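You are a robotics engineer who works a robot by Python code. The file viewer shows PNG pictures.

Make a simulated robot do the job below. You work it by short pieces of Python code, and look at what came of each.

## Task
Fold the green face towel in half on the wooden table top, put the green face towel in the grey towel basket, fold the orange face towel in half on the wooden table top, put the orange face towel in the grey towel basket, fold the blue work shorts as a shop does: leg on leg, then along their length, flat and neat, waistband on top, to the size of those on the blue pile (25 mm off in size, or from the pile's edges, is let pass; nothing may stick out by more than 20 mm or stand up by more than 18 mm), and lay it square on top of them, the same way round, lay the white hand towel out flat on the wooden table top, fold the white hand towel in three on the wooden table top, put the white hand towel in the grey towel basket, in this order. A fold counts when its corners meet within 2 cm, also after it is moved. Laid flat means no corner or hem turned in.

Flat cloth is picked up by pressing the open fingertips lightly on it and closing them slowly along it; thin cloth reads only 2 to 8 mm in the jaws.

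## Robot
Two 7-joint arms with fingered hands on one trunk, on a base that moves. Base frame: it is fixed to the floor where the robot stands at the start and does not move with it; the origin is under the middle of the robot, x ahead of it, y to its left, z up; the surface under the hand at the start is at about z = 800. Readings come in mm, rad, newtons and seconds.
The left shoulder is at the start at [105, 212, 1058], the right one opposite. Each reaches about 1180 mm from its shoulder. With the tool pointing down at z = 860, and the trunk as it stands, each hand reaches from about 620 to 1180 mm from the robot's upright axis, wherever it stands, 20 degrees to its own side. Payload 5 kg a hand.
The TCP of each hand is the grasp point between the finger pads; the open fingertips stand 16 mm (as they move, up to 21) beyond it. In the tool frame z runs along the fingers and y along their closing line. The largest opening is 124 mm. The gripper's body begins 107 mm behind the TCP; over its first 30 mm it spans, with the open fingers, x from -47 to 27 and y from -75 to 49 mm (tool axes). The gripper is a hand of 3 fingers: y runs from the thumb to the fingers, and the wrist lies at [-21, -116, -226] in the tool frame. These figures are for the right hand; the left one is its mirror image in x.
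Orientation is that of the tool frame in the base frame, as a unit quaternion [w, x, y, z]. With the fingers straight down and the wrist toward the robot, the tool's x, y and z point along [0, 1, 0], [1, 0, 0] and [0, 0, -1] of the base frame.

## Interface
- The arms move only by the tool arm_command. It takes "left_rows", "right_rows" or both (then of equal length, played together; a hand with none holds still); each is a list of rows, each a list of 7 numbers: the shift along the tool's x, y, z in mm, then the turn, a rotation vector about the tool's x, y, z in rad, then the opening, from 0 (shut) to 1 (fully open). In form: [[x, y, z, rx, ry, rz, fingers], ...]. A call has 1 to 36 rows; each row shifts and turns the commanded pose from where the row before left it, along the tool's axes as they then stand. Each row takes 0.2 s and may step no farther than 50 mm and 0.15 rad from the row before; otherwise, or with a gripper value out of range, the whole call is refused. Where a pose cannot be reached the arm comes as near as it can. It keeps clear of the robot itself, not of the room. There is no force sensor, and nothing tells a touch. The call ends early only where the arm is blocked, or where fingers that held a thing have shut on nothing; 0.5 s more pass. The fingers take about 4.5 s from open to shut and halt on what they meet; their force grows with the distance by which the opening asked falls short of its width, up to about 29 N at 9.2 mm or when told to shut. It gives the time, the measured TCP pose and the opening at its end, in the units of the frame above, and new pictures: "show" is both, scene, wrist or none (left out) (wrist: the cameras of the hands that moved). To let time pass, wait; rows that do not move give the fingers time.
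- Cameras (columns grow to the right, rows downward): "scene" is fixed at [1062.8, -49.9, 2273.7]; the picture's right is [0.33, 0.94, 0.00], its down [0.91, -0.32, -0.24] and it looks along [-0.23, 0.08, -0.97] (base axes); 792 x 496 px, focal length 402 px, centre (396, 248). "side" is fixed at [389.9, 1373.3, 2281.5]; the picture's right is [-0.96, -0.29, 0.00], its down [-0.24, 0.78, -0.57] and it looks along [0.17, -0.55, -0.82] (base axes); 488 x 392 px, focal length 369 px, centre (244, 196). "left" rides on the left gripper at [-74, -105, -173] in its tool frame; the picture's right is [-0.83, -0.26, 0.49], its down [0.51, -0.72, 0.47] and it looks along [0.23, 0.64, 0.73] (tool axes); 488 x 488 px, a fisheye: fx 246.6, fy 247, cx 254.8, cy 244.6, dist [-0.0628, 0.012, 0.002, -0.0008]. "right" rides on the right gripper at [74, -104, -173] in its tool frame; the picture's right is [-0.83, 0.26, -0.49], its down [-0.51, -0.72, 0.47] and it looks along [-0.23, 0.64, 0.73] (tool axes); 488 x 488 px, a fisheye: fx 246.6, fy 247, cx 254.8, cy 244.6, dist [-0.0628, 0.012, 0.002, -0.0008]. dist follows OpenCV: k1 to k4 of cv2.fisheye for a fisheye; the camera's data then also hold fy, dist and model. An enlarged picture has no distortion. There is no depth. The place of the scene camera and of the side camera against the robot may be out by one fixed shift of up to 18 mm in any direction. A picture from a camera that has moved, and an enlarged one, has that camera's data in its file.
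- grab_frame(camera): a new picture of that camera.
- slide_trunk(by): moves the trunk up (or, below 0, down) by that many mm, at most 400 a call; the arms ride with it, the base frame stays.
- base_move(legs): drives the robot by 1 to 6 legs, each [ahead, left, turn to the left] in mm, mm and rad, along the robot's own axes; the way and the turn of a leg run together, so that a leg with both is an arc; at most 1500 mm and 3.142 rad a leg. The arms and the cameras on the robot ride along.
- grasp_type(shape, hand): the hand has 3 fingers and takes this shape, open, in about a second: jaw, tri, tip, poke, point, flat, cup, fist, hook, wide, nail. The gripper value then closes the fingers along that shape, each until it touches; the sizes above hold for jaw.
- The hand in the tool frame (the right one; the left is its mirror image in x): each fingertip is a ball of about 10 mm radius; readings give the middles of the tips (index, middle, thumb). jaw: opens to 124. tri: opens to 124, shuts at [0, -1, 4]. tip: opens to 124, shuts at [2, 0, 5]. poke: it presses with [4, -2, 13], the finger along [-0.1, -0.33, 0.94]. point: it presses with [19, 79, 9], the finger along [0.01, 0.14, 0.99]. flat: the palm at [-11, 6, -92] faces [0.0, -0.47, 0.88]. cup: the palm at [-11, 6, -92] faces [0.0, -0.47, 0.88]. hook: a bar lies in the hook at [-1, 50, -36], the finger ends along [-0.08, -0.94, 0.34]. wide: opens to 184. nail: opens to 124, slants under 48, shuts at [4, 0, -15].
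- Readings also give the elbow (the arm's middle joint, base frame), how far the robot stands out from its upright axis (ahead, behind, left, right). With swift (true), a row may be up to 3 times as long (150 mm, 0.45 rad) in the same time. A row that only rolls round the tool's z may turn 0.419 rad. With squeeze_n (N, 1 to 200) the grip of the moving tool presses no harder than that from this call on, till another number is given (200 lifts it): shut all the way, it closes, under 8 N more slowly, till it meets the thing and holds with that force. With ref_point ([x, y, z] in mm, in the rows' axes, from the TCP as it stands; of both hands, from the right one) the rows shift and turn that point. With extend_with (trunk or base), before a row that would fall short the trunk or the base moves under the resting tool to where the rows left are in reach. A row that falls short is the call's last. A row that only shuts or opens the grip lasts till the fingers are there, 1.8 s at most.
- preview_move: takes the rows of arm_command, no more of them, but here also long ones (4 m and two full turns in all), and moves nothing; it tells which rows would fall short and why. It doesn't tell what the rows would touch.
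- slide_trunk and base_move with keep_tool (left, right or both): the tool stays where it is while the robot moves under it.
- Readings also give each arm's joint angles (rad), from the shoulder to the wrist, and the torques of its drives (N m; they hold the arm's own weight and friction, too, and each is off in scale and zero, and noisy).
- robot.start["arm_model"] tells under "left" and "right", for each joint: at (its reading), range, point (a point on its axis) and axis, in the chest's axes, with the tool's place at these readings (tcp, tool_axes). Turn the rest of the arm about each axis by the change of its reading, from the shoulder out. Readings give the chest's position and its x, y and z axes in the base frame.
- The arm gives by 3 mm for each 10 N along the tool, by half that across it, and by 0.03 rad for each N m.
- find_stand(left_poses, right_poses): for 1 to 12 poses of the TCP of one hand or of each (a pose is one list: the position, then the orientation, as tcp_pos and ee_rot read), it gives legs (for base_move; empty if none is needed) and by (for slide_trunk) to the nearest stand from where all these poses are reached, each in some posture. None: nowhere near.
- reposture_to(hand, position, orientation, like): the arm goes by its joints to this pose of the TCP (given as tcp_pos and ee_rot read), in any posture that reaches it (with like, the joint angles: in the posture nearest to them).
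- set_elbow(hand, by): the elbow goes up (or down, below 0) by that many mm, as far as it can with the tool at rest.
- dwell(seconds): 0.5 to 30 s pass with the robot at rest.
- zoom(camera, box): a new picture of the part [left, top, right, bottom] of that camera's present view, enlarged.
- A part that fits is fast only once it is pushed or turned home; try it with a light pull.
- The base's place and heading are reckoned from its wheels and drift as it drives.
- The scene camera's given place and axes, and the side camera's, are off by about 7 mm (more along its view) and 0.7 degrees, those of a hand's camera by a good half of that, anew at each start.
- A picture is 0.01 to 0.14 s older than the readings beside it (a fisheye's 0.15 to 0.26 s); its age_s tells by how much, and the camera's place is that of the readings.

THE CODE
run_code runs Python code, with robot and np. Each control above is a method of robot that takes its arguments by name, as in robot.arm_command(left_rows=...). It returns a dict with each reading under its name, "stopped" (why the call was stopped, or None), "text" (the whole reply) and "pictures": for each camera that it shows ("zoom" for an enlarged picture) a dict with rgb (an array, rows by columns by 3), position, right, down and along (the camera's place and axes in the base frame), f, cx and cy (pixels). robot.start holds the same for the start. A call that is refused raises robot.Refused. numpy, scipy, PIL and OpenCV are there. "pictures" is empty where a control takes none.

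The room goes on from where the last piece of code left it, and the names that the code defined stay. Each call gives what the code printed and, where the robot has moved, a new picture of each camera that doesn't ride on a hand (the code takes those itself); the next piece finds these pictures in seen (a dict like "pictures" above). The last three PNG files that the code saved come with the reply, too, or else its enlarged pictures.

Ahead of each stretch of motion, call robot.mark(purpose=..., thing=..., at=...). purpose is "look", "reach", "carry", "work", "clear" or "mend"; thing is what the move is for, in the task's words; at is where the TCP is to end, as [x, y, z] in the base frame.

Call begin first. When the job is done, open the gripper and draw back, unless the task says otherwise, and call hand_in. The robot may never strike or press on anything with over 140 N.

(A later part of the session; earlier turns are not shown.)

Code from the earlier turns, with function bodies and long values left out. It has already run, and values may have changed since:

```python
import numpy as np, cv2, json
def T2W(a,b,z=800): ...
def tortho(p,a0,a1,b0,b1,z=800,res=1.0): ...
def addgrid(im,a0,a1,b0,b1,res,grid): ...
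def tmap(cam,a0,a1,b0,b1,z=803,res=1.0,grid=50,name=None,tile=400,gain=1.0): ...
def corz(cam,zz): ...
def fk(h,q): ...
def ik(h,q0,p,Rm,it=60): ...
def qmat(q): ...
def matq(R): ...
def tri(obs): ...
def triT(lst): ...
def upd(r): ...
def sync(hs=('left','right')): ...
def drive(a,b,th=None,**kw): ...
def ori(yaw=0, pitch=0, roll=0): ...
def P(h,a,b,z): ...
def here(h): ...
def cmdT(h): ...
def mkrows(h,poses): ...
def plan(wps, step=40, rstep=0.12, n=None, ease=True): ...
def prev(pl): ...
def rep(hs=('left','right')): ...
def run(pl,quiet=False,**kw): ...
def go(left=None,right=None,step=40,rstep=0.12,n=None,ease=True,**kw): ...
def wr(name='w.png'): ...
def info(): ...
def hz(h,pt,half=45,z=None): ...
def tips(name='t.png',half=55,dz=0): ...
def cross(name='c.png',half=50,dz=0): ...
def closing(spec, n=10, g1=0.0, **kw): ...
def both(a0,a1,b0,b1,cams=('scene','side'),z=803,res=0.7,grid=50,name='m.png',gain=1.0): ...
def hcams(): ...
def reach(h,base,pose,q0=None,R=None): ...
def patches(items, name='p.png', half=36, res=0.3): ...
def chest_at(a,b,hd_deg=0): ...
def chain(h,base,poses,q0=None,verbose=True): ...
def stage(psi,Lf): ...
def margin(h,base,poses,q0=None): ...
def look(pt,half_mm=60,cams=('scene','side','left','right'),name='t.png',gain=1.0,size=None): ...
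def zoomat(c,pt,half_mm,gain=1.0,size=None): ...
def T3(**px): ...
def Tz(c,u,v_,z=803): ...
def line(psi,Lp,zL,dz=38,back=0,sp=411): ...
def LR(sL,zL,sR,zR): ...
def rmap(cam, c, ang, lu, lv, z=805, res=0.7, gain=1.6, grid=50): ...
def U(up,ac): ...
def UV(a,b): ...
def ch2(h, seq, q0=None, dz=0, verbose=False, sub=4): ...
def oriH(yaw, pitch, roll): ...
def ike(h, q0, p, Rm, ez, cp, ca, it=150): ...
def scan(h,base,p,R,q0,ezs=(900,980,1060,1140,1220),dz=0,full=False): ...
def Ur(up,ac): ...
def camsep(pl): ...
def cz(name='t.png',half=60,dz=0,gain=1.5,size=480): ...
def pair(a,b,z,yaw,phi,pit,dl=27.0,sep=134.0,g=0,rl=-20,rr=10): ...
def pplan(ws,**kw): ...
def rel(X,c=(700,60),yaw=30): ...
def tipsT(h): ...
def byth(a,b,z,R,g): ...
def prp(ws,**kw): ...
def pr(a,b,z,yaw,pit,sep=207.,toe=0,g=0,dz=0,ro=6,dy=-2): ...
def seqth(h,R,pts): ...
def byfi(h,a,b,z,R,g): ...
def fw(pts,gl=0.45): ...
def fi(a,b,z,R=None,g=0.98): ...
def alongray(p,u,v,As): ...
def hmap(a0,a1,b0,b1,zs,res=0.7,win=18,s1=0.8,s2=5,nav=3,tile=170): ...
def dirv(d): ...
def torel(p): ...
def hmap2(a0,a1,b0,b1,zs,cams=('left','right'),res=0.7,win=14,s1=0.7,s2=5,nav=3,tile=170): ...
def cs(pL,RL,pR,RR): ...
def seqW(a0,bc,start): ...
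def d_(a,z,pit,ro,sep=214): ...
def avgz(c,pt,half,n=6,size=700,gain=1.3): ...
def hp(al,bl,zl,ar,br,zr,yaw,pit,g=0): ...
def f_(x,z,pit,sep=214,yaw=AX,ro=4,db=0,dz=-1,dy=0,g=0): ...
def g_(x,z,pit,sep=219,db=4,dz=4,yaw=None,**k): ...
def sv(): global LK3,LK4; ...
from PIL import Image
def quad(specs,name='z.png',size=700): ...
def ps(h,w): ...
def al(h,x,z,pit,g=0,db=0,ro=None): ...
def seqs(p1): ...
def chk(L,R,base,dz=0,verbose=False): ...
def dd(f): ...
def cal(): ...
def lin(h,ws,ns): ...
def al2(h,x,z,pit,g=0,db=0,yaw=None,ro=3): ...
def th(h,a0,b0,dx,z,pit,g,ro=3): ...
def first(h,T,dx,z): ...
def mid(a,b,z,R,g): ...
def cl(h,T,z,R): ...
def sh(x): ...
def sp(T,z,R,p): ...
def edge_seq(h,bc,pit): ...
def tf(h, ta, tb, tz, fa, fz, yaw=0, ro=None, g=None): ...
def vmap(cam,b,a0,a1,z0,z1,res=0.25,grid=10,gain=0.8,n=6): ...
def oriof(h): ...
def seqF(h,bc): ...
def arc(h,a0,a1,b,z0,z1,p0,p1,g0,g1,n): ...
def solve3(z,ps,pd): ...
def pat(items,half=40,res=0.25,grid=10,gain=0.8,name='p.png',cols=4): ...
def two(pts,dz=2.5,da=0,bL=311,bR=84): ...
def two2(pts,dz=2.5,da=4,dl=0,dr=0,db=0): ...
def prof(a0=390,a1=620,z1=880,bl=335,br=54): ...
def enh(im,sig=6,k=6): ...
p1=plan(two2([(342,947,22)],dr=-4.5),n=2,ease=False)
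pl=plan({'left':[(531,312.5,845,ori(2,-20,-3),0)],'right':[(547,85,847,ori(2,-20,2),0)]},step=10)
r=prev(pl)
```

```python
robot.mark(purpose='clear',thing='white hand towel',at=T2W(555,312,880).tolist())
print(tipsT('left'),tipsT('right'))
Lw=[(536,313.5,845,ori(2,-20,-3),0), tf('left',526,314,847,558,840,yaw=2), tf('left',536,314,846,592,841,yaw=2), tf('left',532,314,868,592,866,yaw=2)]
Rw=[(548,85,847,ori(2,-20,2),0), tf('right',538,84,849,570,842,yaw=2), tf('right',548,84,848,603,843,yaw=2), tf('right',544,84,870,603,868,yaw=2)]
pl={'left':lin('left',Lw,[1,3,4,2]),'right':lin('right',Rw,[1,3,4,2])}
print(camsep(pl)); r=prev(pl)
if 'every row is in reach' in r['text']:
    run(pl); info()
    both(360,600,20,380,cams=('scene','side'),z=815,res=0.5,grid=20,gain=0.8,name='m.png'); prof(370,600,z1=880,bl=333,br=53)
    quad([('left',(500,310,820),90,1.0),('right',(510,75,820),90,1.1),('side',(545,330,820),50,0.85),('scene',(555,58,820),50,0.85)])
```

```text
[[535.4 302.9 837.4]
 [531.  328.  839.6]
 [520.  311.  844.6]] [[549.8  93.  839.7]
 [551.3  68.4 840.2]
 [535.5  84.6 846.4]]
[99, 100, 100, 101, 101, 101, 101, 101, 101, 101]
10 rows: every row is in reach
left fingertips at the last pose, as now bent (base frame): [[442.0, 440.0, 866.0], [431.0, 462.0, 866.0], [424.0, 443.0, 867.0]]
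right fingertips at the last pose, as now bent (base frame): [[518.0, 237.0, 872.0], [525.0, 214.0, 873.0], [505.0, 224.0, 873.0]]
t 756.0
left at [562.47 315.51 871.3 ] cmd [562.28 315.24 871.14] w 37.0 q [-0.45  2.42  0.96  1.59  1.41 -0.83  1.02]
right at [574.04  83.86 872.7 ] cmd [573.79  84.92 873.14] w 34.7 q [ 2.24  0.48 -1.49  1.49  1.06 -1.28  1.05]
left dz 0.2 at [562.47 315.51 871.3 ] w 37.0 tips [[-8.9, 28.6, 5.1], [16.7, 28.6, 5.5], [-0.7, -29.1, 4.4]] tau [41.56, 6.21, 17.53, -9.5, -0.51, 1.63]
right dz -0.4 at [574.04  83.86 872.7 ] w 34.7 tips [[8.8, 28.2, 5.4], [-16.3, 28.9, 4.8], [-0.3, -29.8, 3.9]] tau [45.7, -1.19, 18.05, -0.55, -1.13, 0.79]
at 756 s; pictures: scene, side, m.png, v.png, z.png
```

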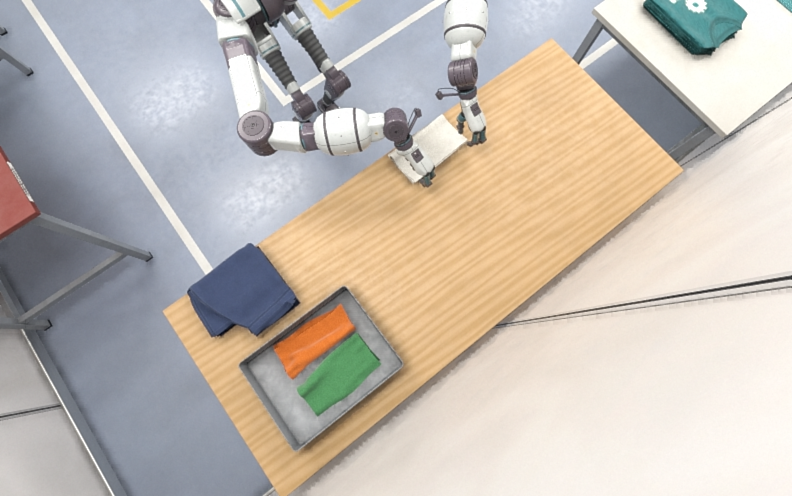

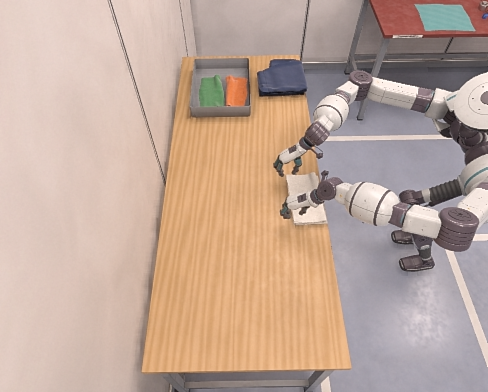

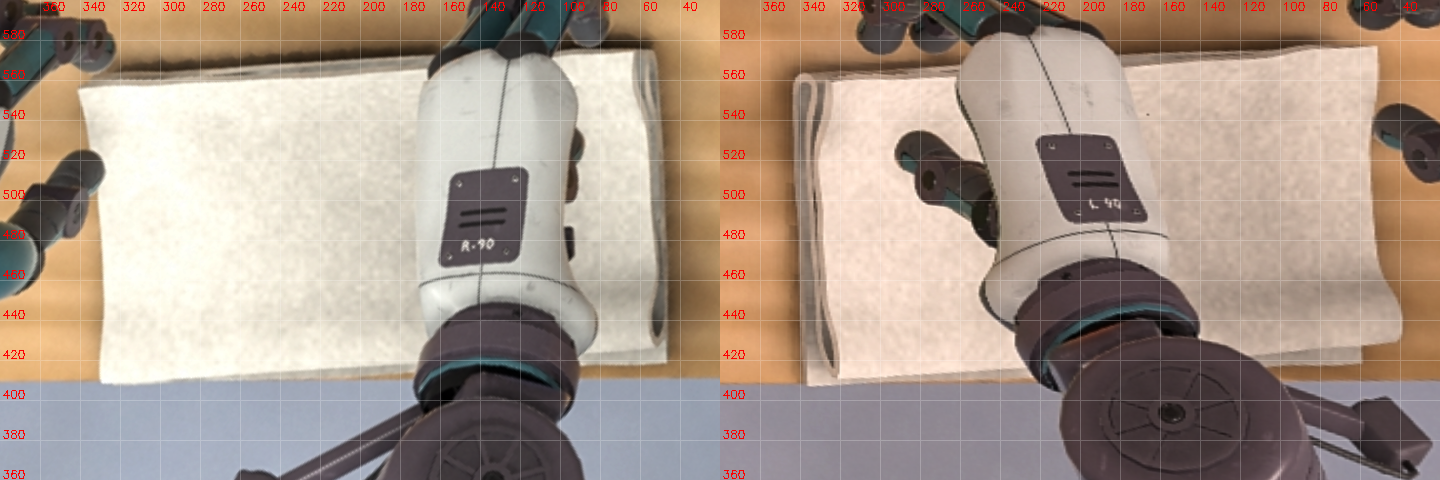

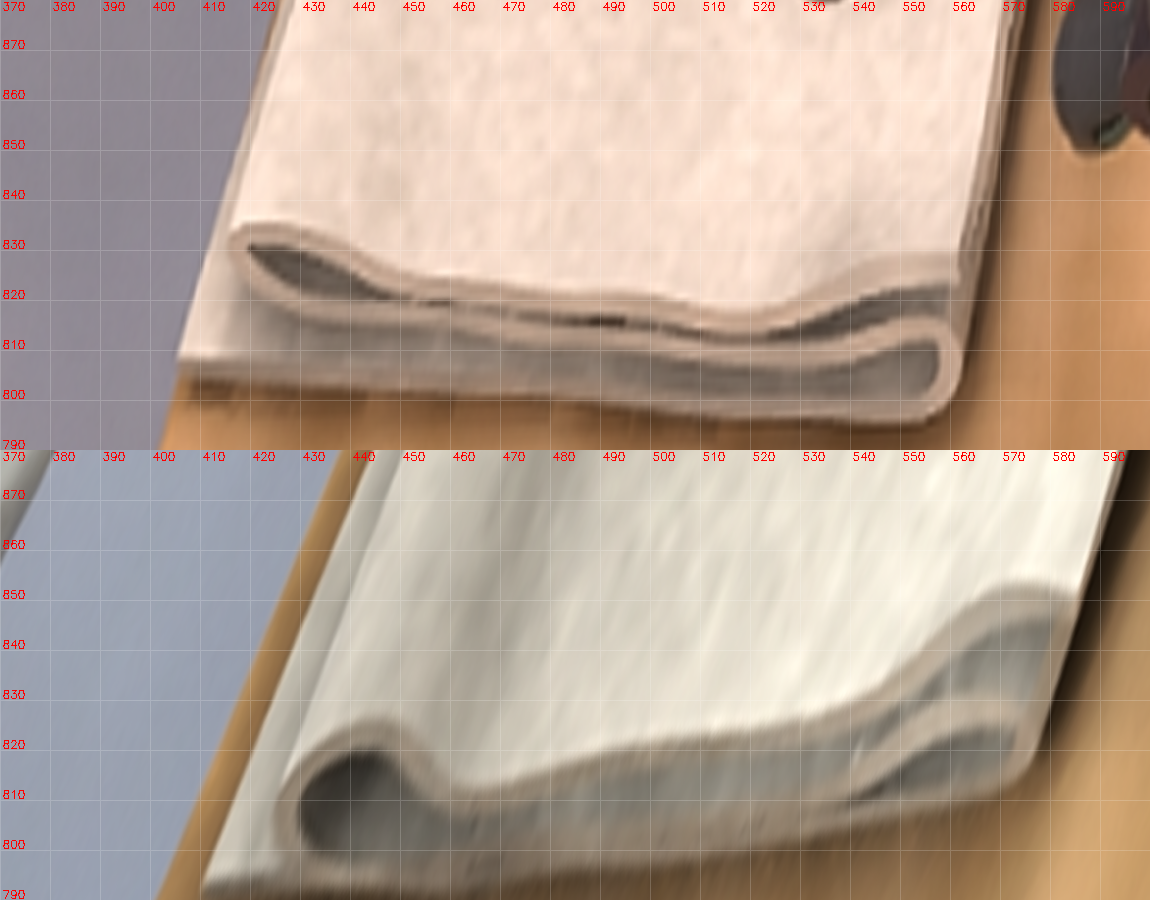

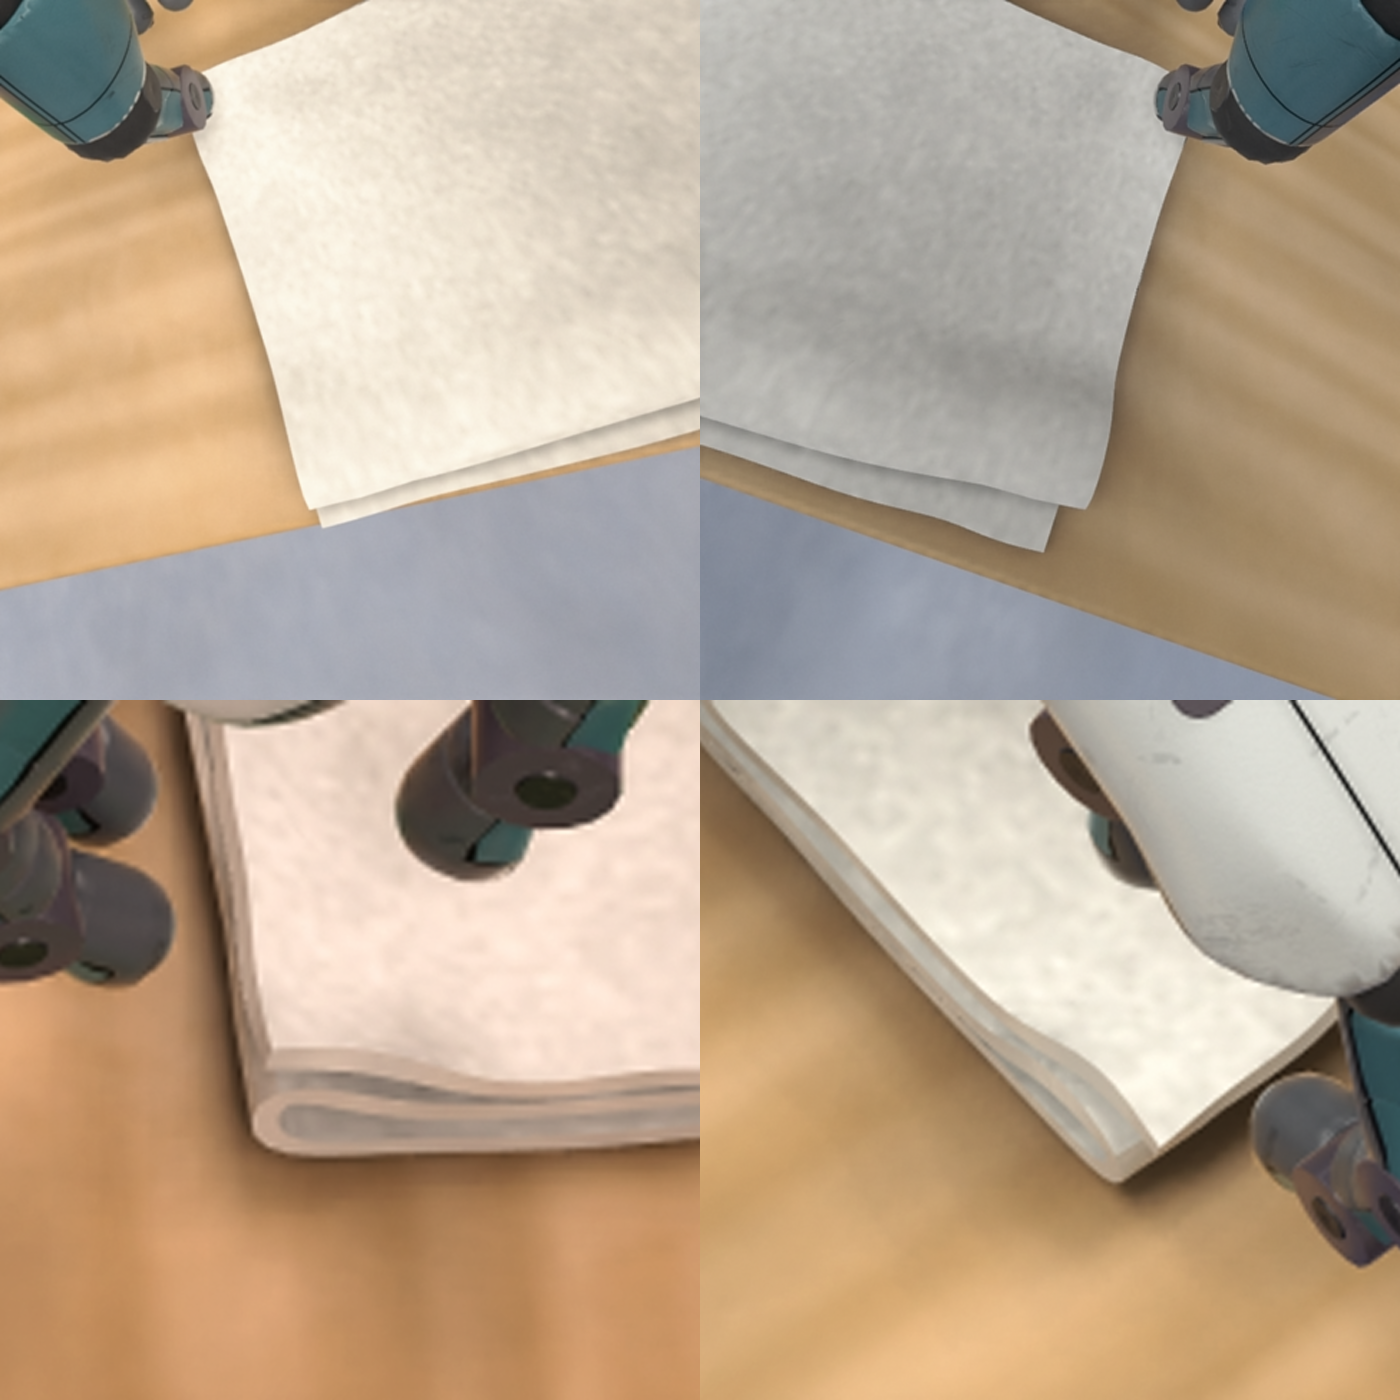

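```python
robot.mark(purpose='work',thing='white hand towel',at=T2W(410,76,835).tolist())
g=0.42
Lw=[(500,311,885,ori(1,2,-3),0.36),byfi('left',462,306,880,ori(0,12,-3),g),byfi('left',452,305,850,ori(0,28,-3),g)]
Rw=[(505,80,887,ori(1,2,2),0.36),byfi('right',458,75,882,ori(0,12,2),g),byfi('right',447,73,852,ori(0,28,2),g)]
pl=plan({'left':Lw,'right':Rw},step=28)
print(min(camsep(pl))); r=prev(pl)
if 'every row is in reach' in r['text']:
    run(pl); print(tipsT('left'),tipsT('right'))
    both(360,600,20,380,cams=('scene','side'),z=815,res=0.5,grid=20,gain=0.8,name='m.png'); prof(370,600,z1=880,bl=333,br=53)
    quad([('left',(425,305,822),60,1.0),('right',(435,72,825),60,1.1),('right',(420,310,822),60,1.1),('left',(435,72,825),60,1.0)])
```

```text
94
11 rows: every row is in reach
left fingertips at the last pose, as now bent (base frame): [[329.0, 391.0, 847.0], [323.0, 415.0, 846.0], [278.0, 384.0, 821.0]]
right fingertips at the last pose, as now bent (base frame): [[389.0, 188.0, 854.0], [397.0, 165.0, 853.0], [343.0, 164.0, 827.0]]
t 758.7
left at [418.3  302.41 837.9 ] cmd [417.75 301.77 837.65] w 51.4 q [-0.55  2.11  0.94  2.25  0.26 -1.02  1.78]
right at [413.66  75.19 839.4 ] cmd [412.78  76.32 839.6 ] w 50.1 q [ 2.13  0.68 -1.64  2.2   0.3  -1.48  1.63]
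[[452.4 293.1 851.1]
 [451.9 317.9 849.3]
 [387.6 302.8 818.7]] [[446.6  84.4 851.6]
 [447.   59.8 851. ]
 [382.3  74.7 819.1]]
at 759 s; pictures: scene, side, m.png, v.png, z.png
```

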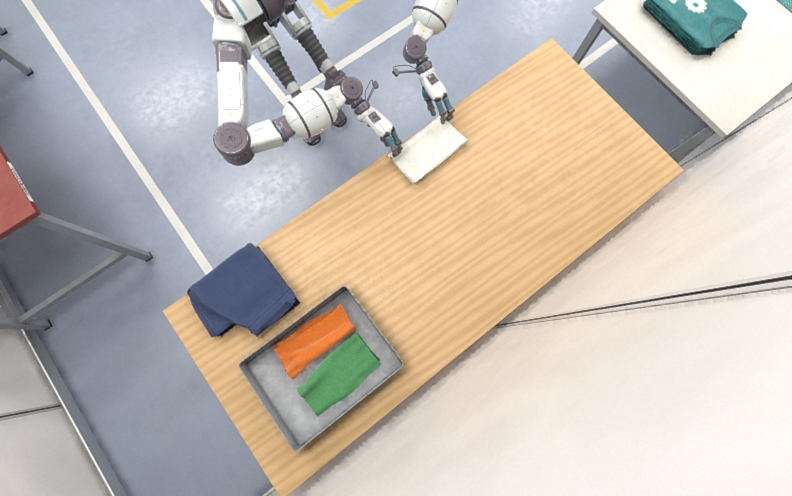

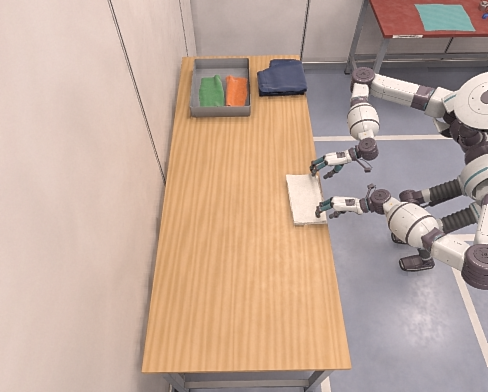

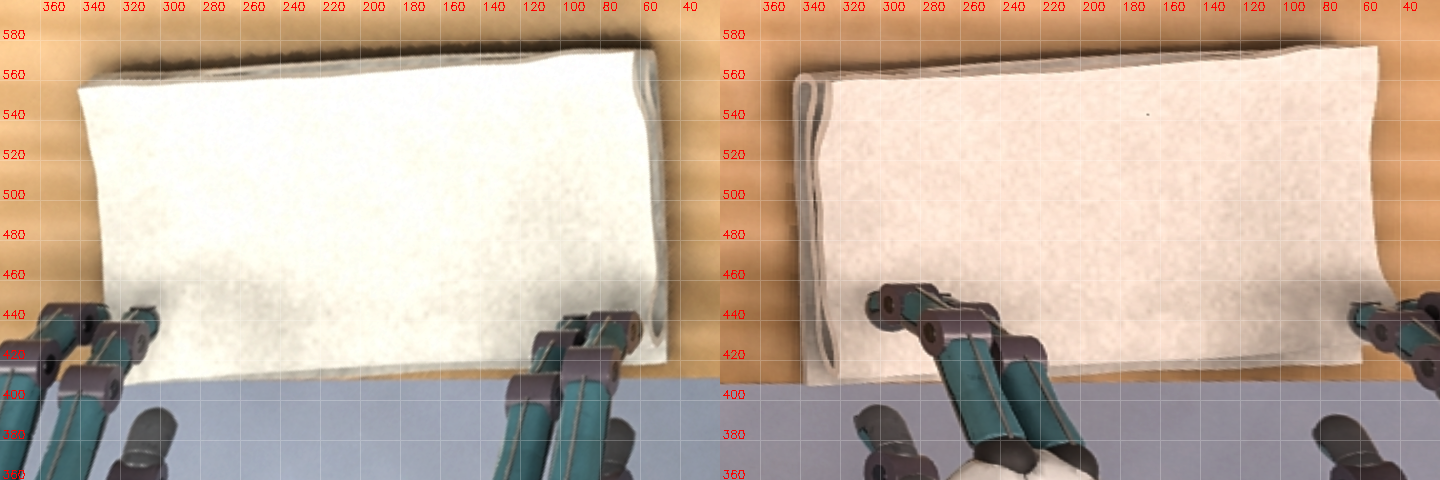

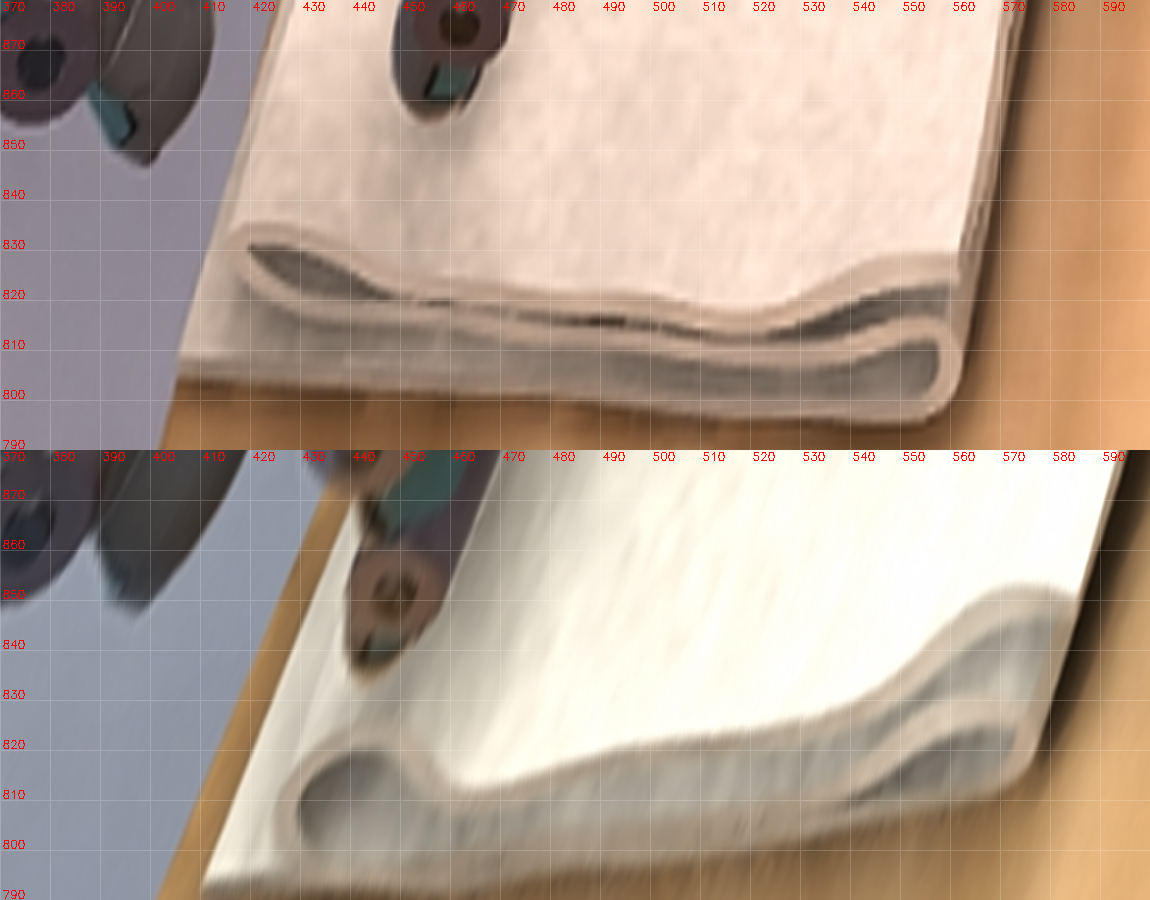

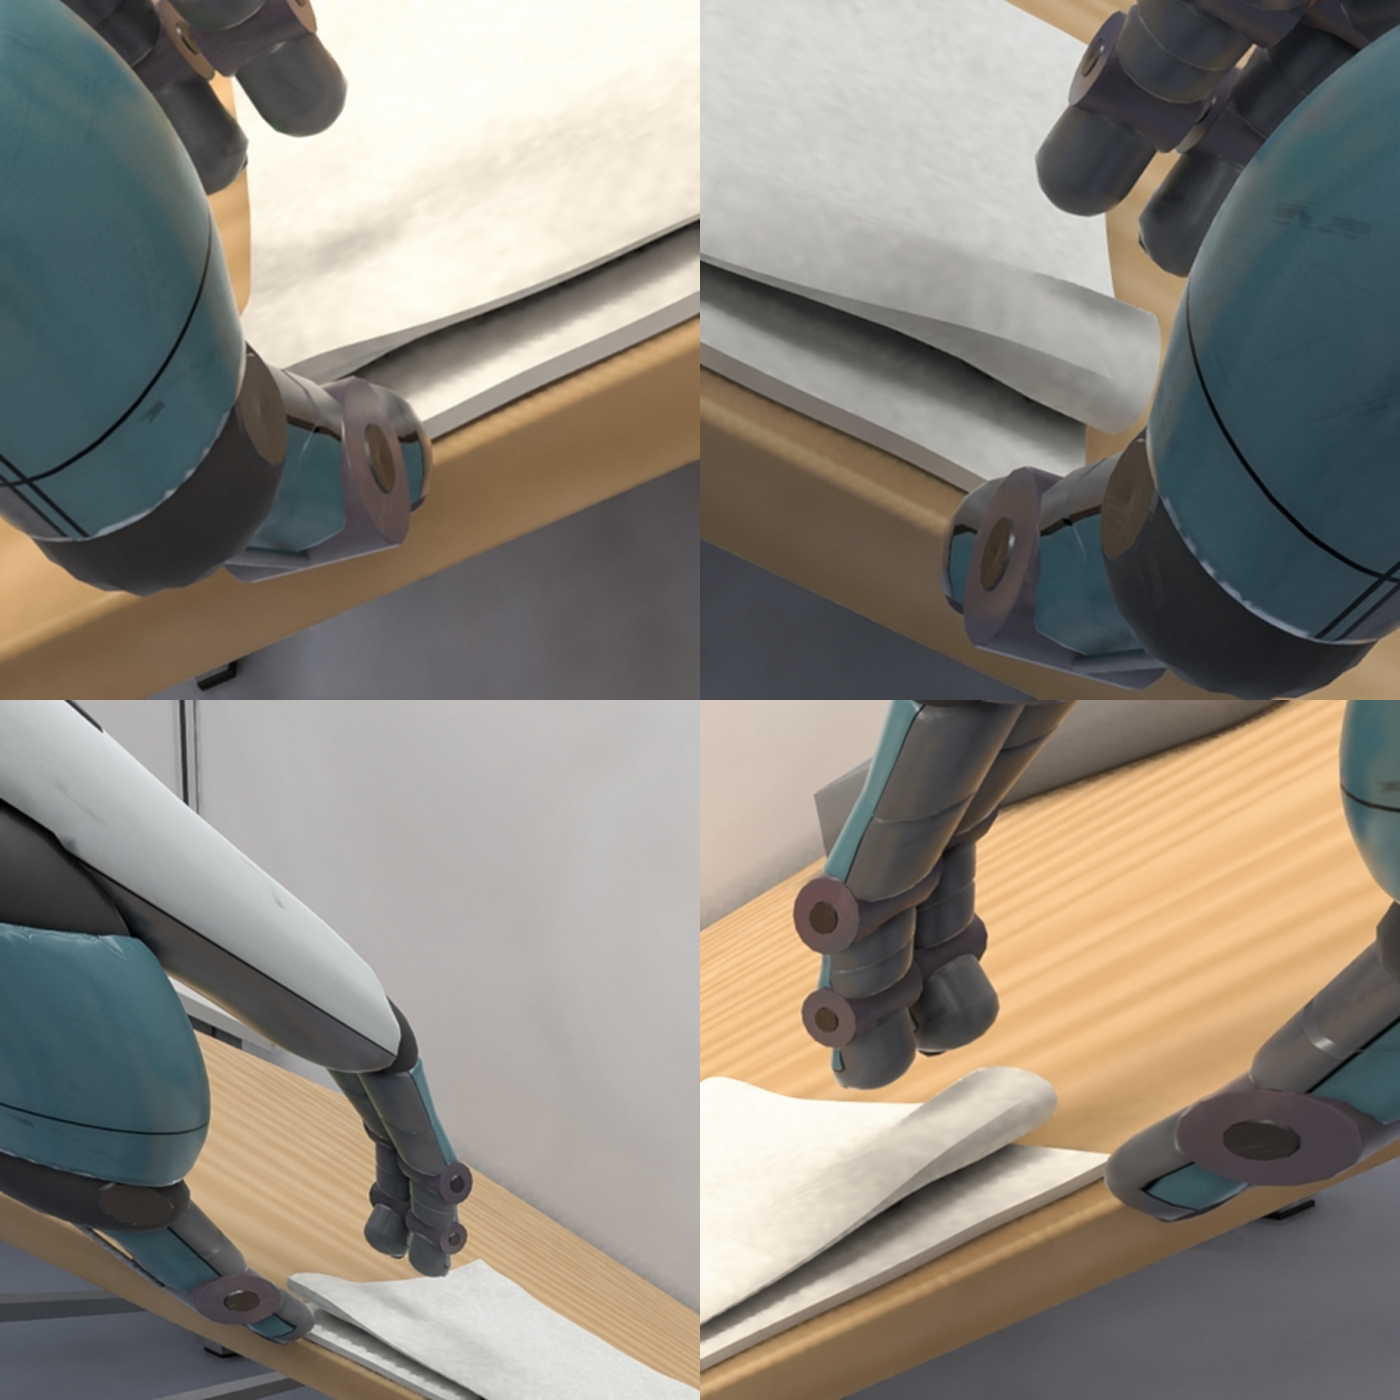

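```python
R28=ori(0,28,2); g=0.42
pl={'right':lin('right',[byfi('right',443,72,846,R28,g),byfi('right',438,72,841,R28,g),byfi('right',429,72,836.5,R28,g)],[1,2,3])}
run(pl); print(tipsT('right'))
both(360,600,20,380,cams=('scene','side'),z=815,res=0.5,grid=20,gain=0.8,name='m.png'); prof(370,600,z1=880,bl=333,br=53)
quad([('right',(430,72,825),50,1.1),('left',(430,72,825),50,1.0)])
```

```text
t 760.2
right at [395.45  74.6  823.4 ] cmd [394.78  75.32 824.1 ] w 50.1 q [ 2.11  0.69 -1.66  2.23  0.27 -1.51  1.66]
[[428.4  83.8 835.6]
 [428.8  59.2 835.1]
 [364.1  74.  803. ]]
at 760 s; pictures: scene, side, m.png, v.png, z.png
```

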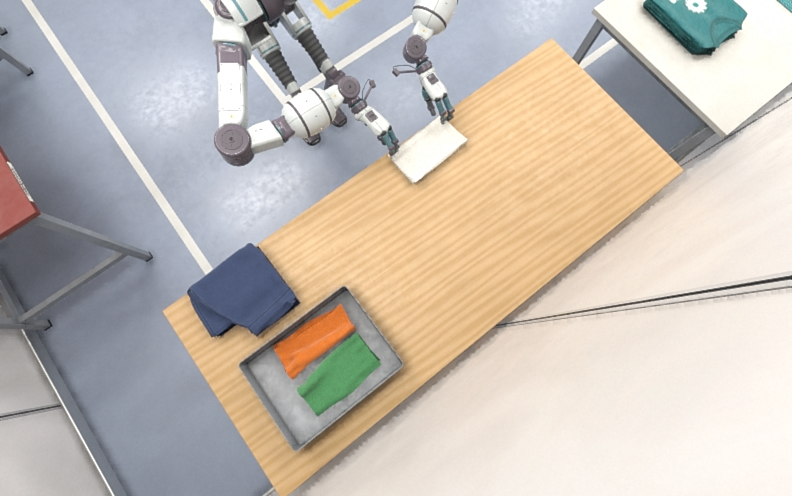

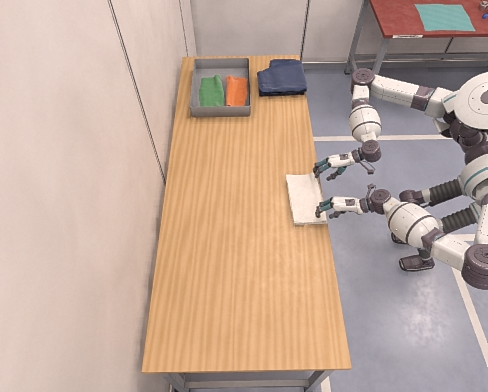

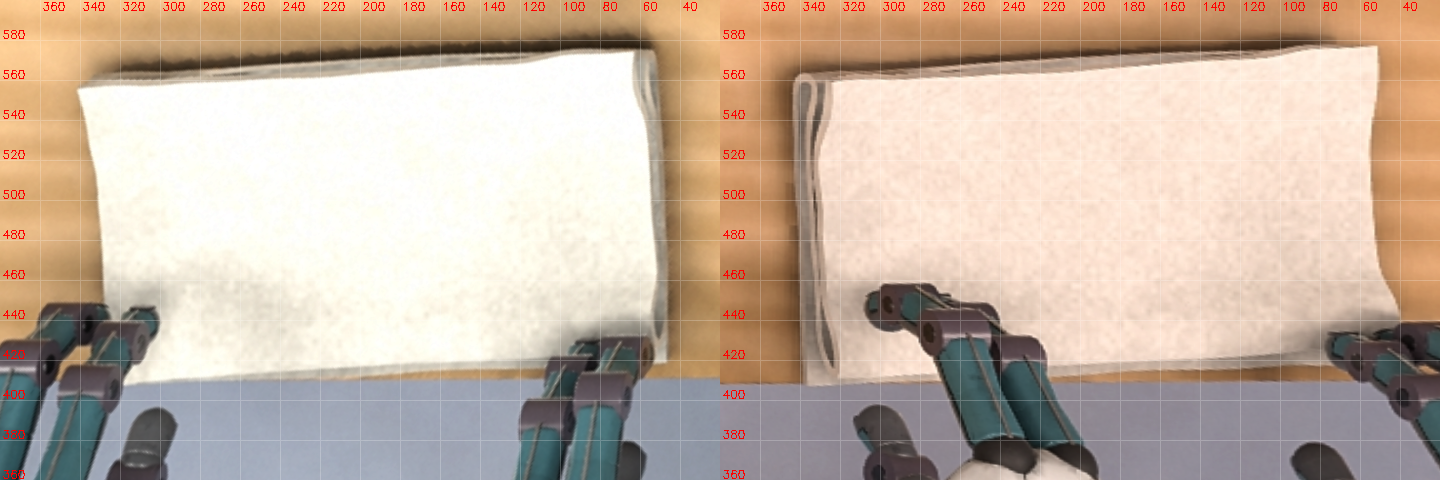

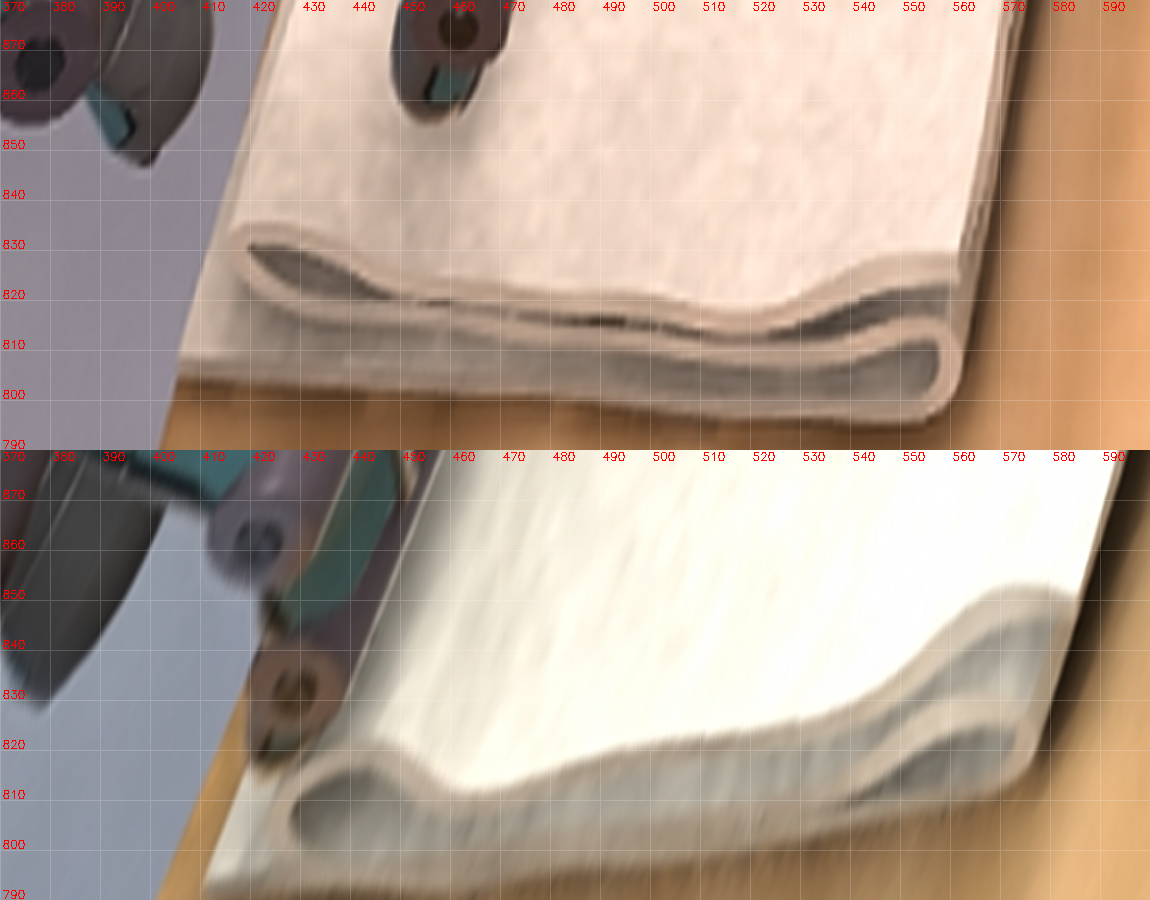

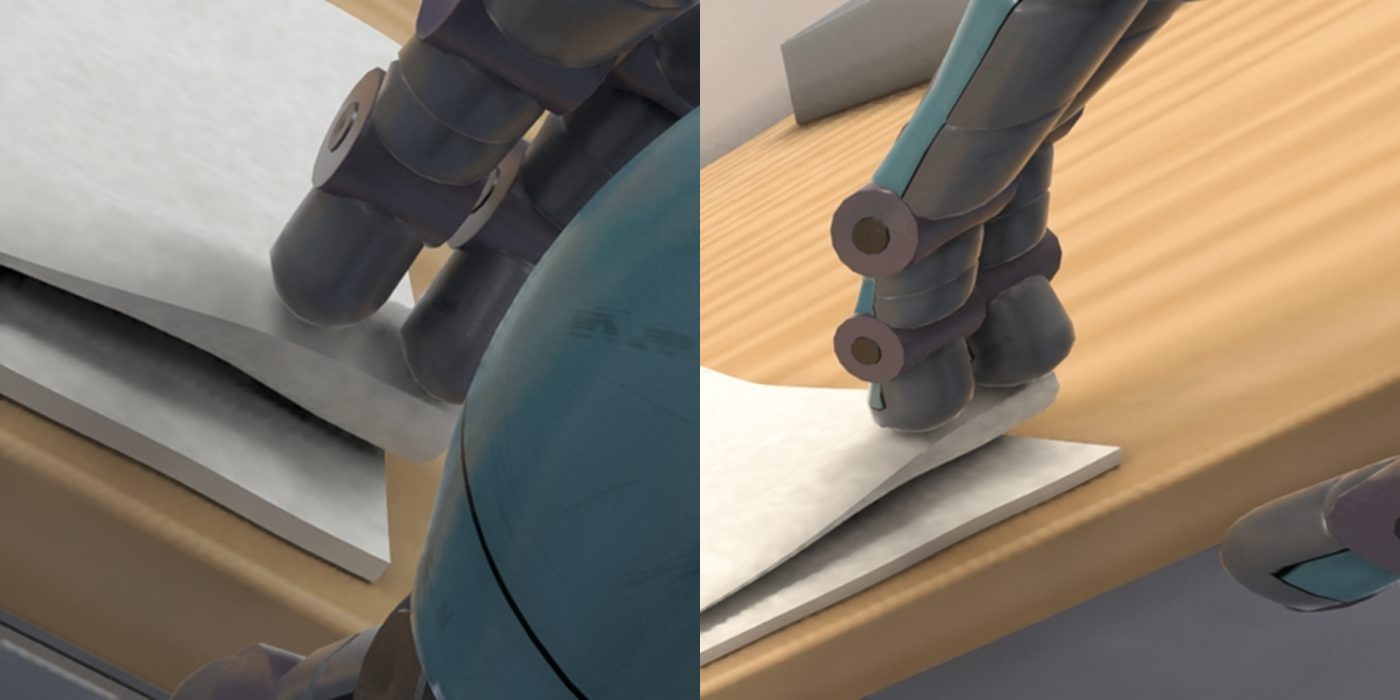

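```python
robot.mark(purpose='reach',thing='white hand towel',at=T2W(410,300,806).tolist())
Lw=[tf('left',388,301,810,451,846),tf('left',390,300,797,447,836),tf('left',391,300,788,442,824),tf('left',391,300,786,439,816.3)]
Rw=[tf('right',374,75,808,438,848),tf('right',389,76,800,458,840),tf('right',391,76,790,452,826),tf('right',391,76,788,448,817.8)]
pl={'left':lin('left',Lw,[1,2,2,2]),'right':lin('right',Rw,[1,2,2,2])}
print(camsep(pl)); r=prev(pl)
if 'every row is in reach' in r['text']:
    run(pl); print(tipsT('left'),tipsT('right')); info()
    both(360,600,20,380,cams=('scene','side'),z=815,res=0.5,grid=20,gain=0.8,name='m.png'); prof(370,600,z1=880,bl=333,br=53)
    quad([('left',(415,302,810),50,1.0),('right',(420,74,810),50,1.1),('right',(415,305,810),45,1.1),('left',(425,72,812),45,1.0)])
```

```text
[97, 96, 98, 98, 98, 98, 98]
7 rows: every row is in reach
left fingertips at the last pose, as now bent (base frame): [[330.0, 389.0, 821.0], [323.0, 413.0, 820.0], [269.0, 380.0, 782.0]]
right fingertips at the last pose, as now bent (base frame): [[399.0, 191.0, 824.0], [406.0, 168.0, 823.0], [340.0, 163.0, 791.0]]
t 762.1
left at [413.37 300.7  806.8 ] cmd [412.92 300.18 804.75] w 36.4 q [-0.66  2.11  0.94  2.26  0.01 -1.08  1.9 ]
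right at [418.54  74.72 807.4 ] cmd [417.73  75.88 806.66] w 43.5 q [ 2.09  0.68 -1.68  2.17  0.21 -1.46  1.66]
[[438.7 291.9 817.4]
 [440.  316.3 818.2]
 [391.8 300.3 788.4]] [[446.4  82.8 818.5]
 [447.7  59.2 817.7]
 [395.1  75.2 789.9]]
left dz 2.1 at [413.37 300.7  806.8 ] w 36.4 tips [[-8.5, 27.0, 5.7], [15.9, 28.4, 4.6], [-0.3, -28.2, 3.3]] tau [27.94, 5.52, 14.86, -0.75, -1.11, -0.3]
right dz 0.7 at [418.54  74.72 807.4 ] w 43.5 tips [[8.0, 29.7, 4.2], [-15.6, 30.5, 4.7], [0.3, -29.0, 3.8]] tau [35.94, -1.24, 14.5, 2.27, -1.36, 0.1]
at 762 s; pictures: scene, side, m.png, v.png, z.png
```

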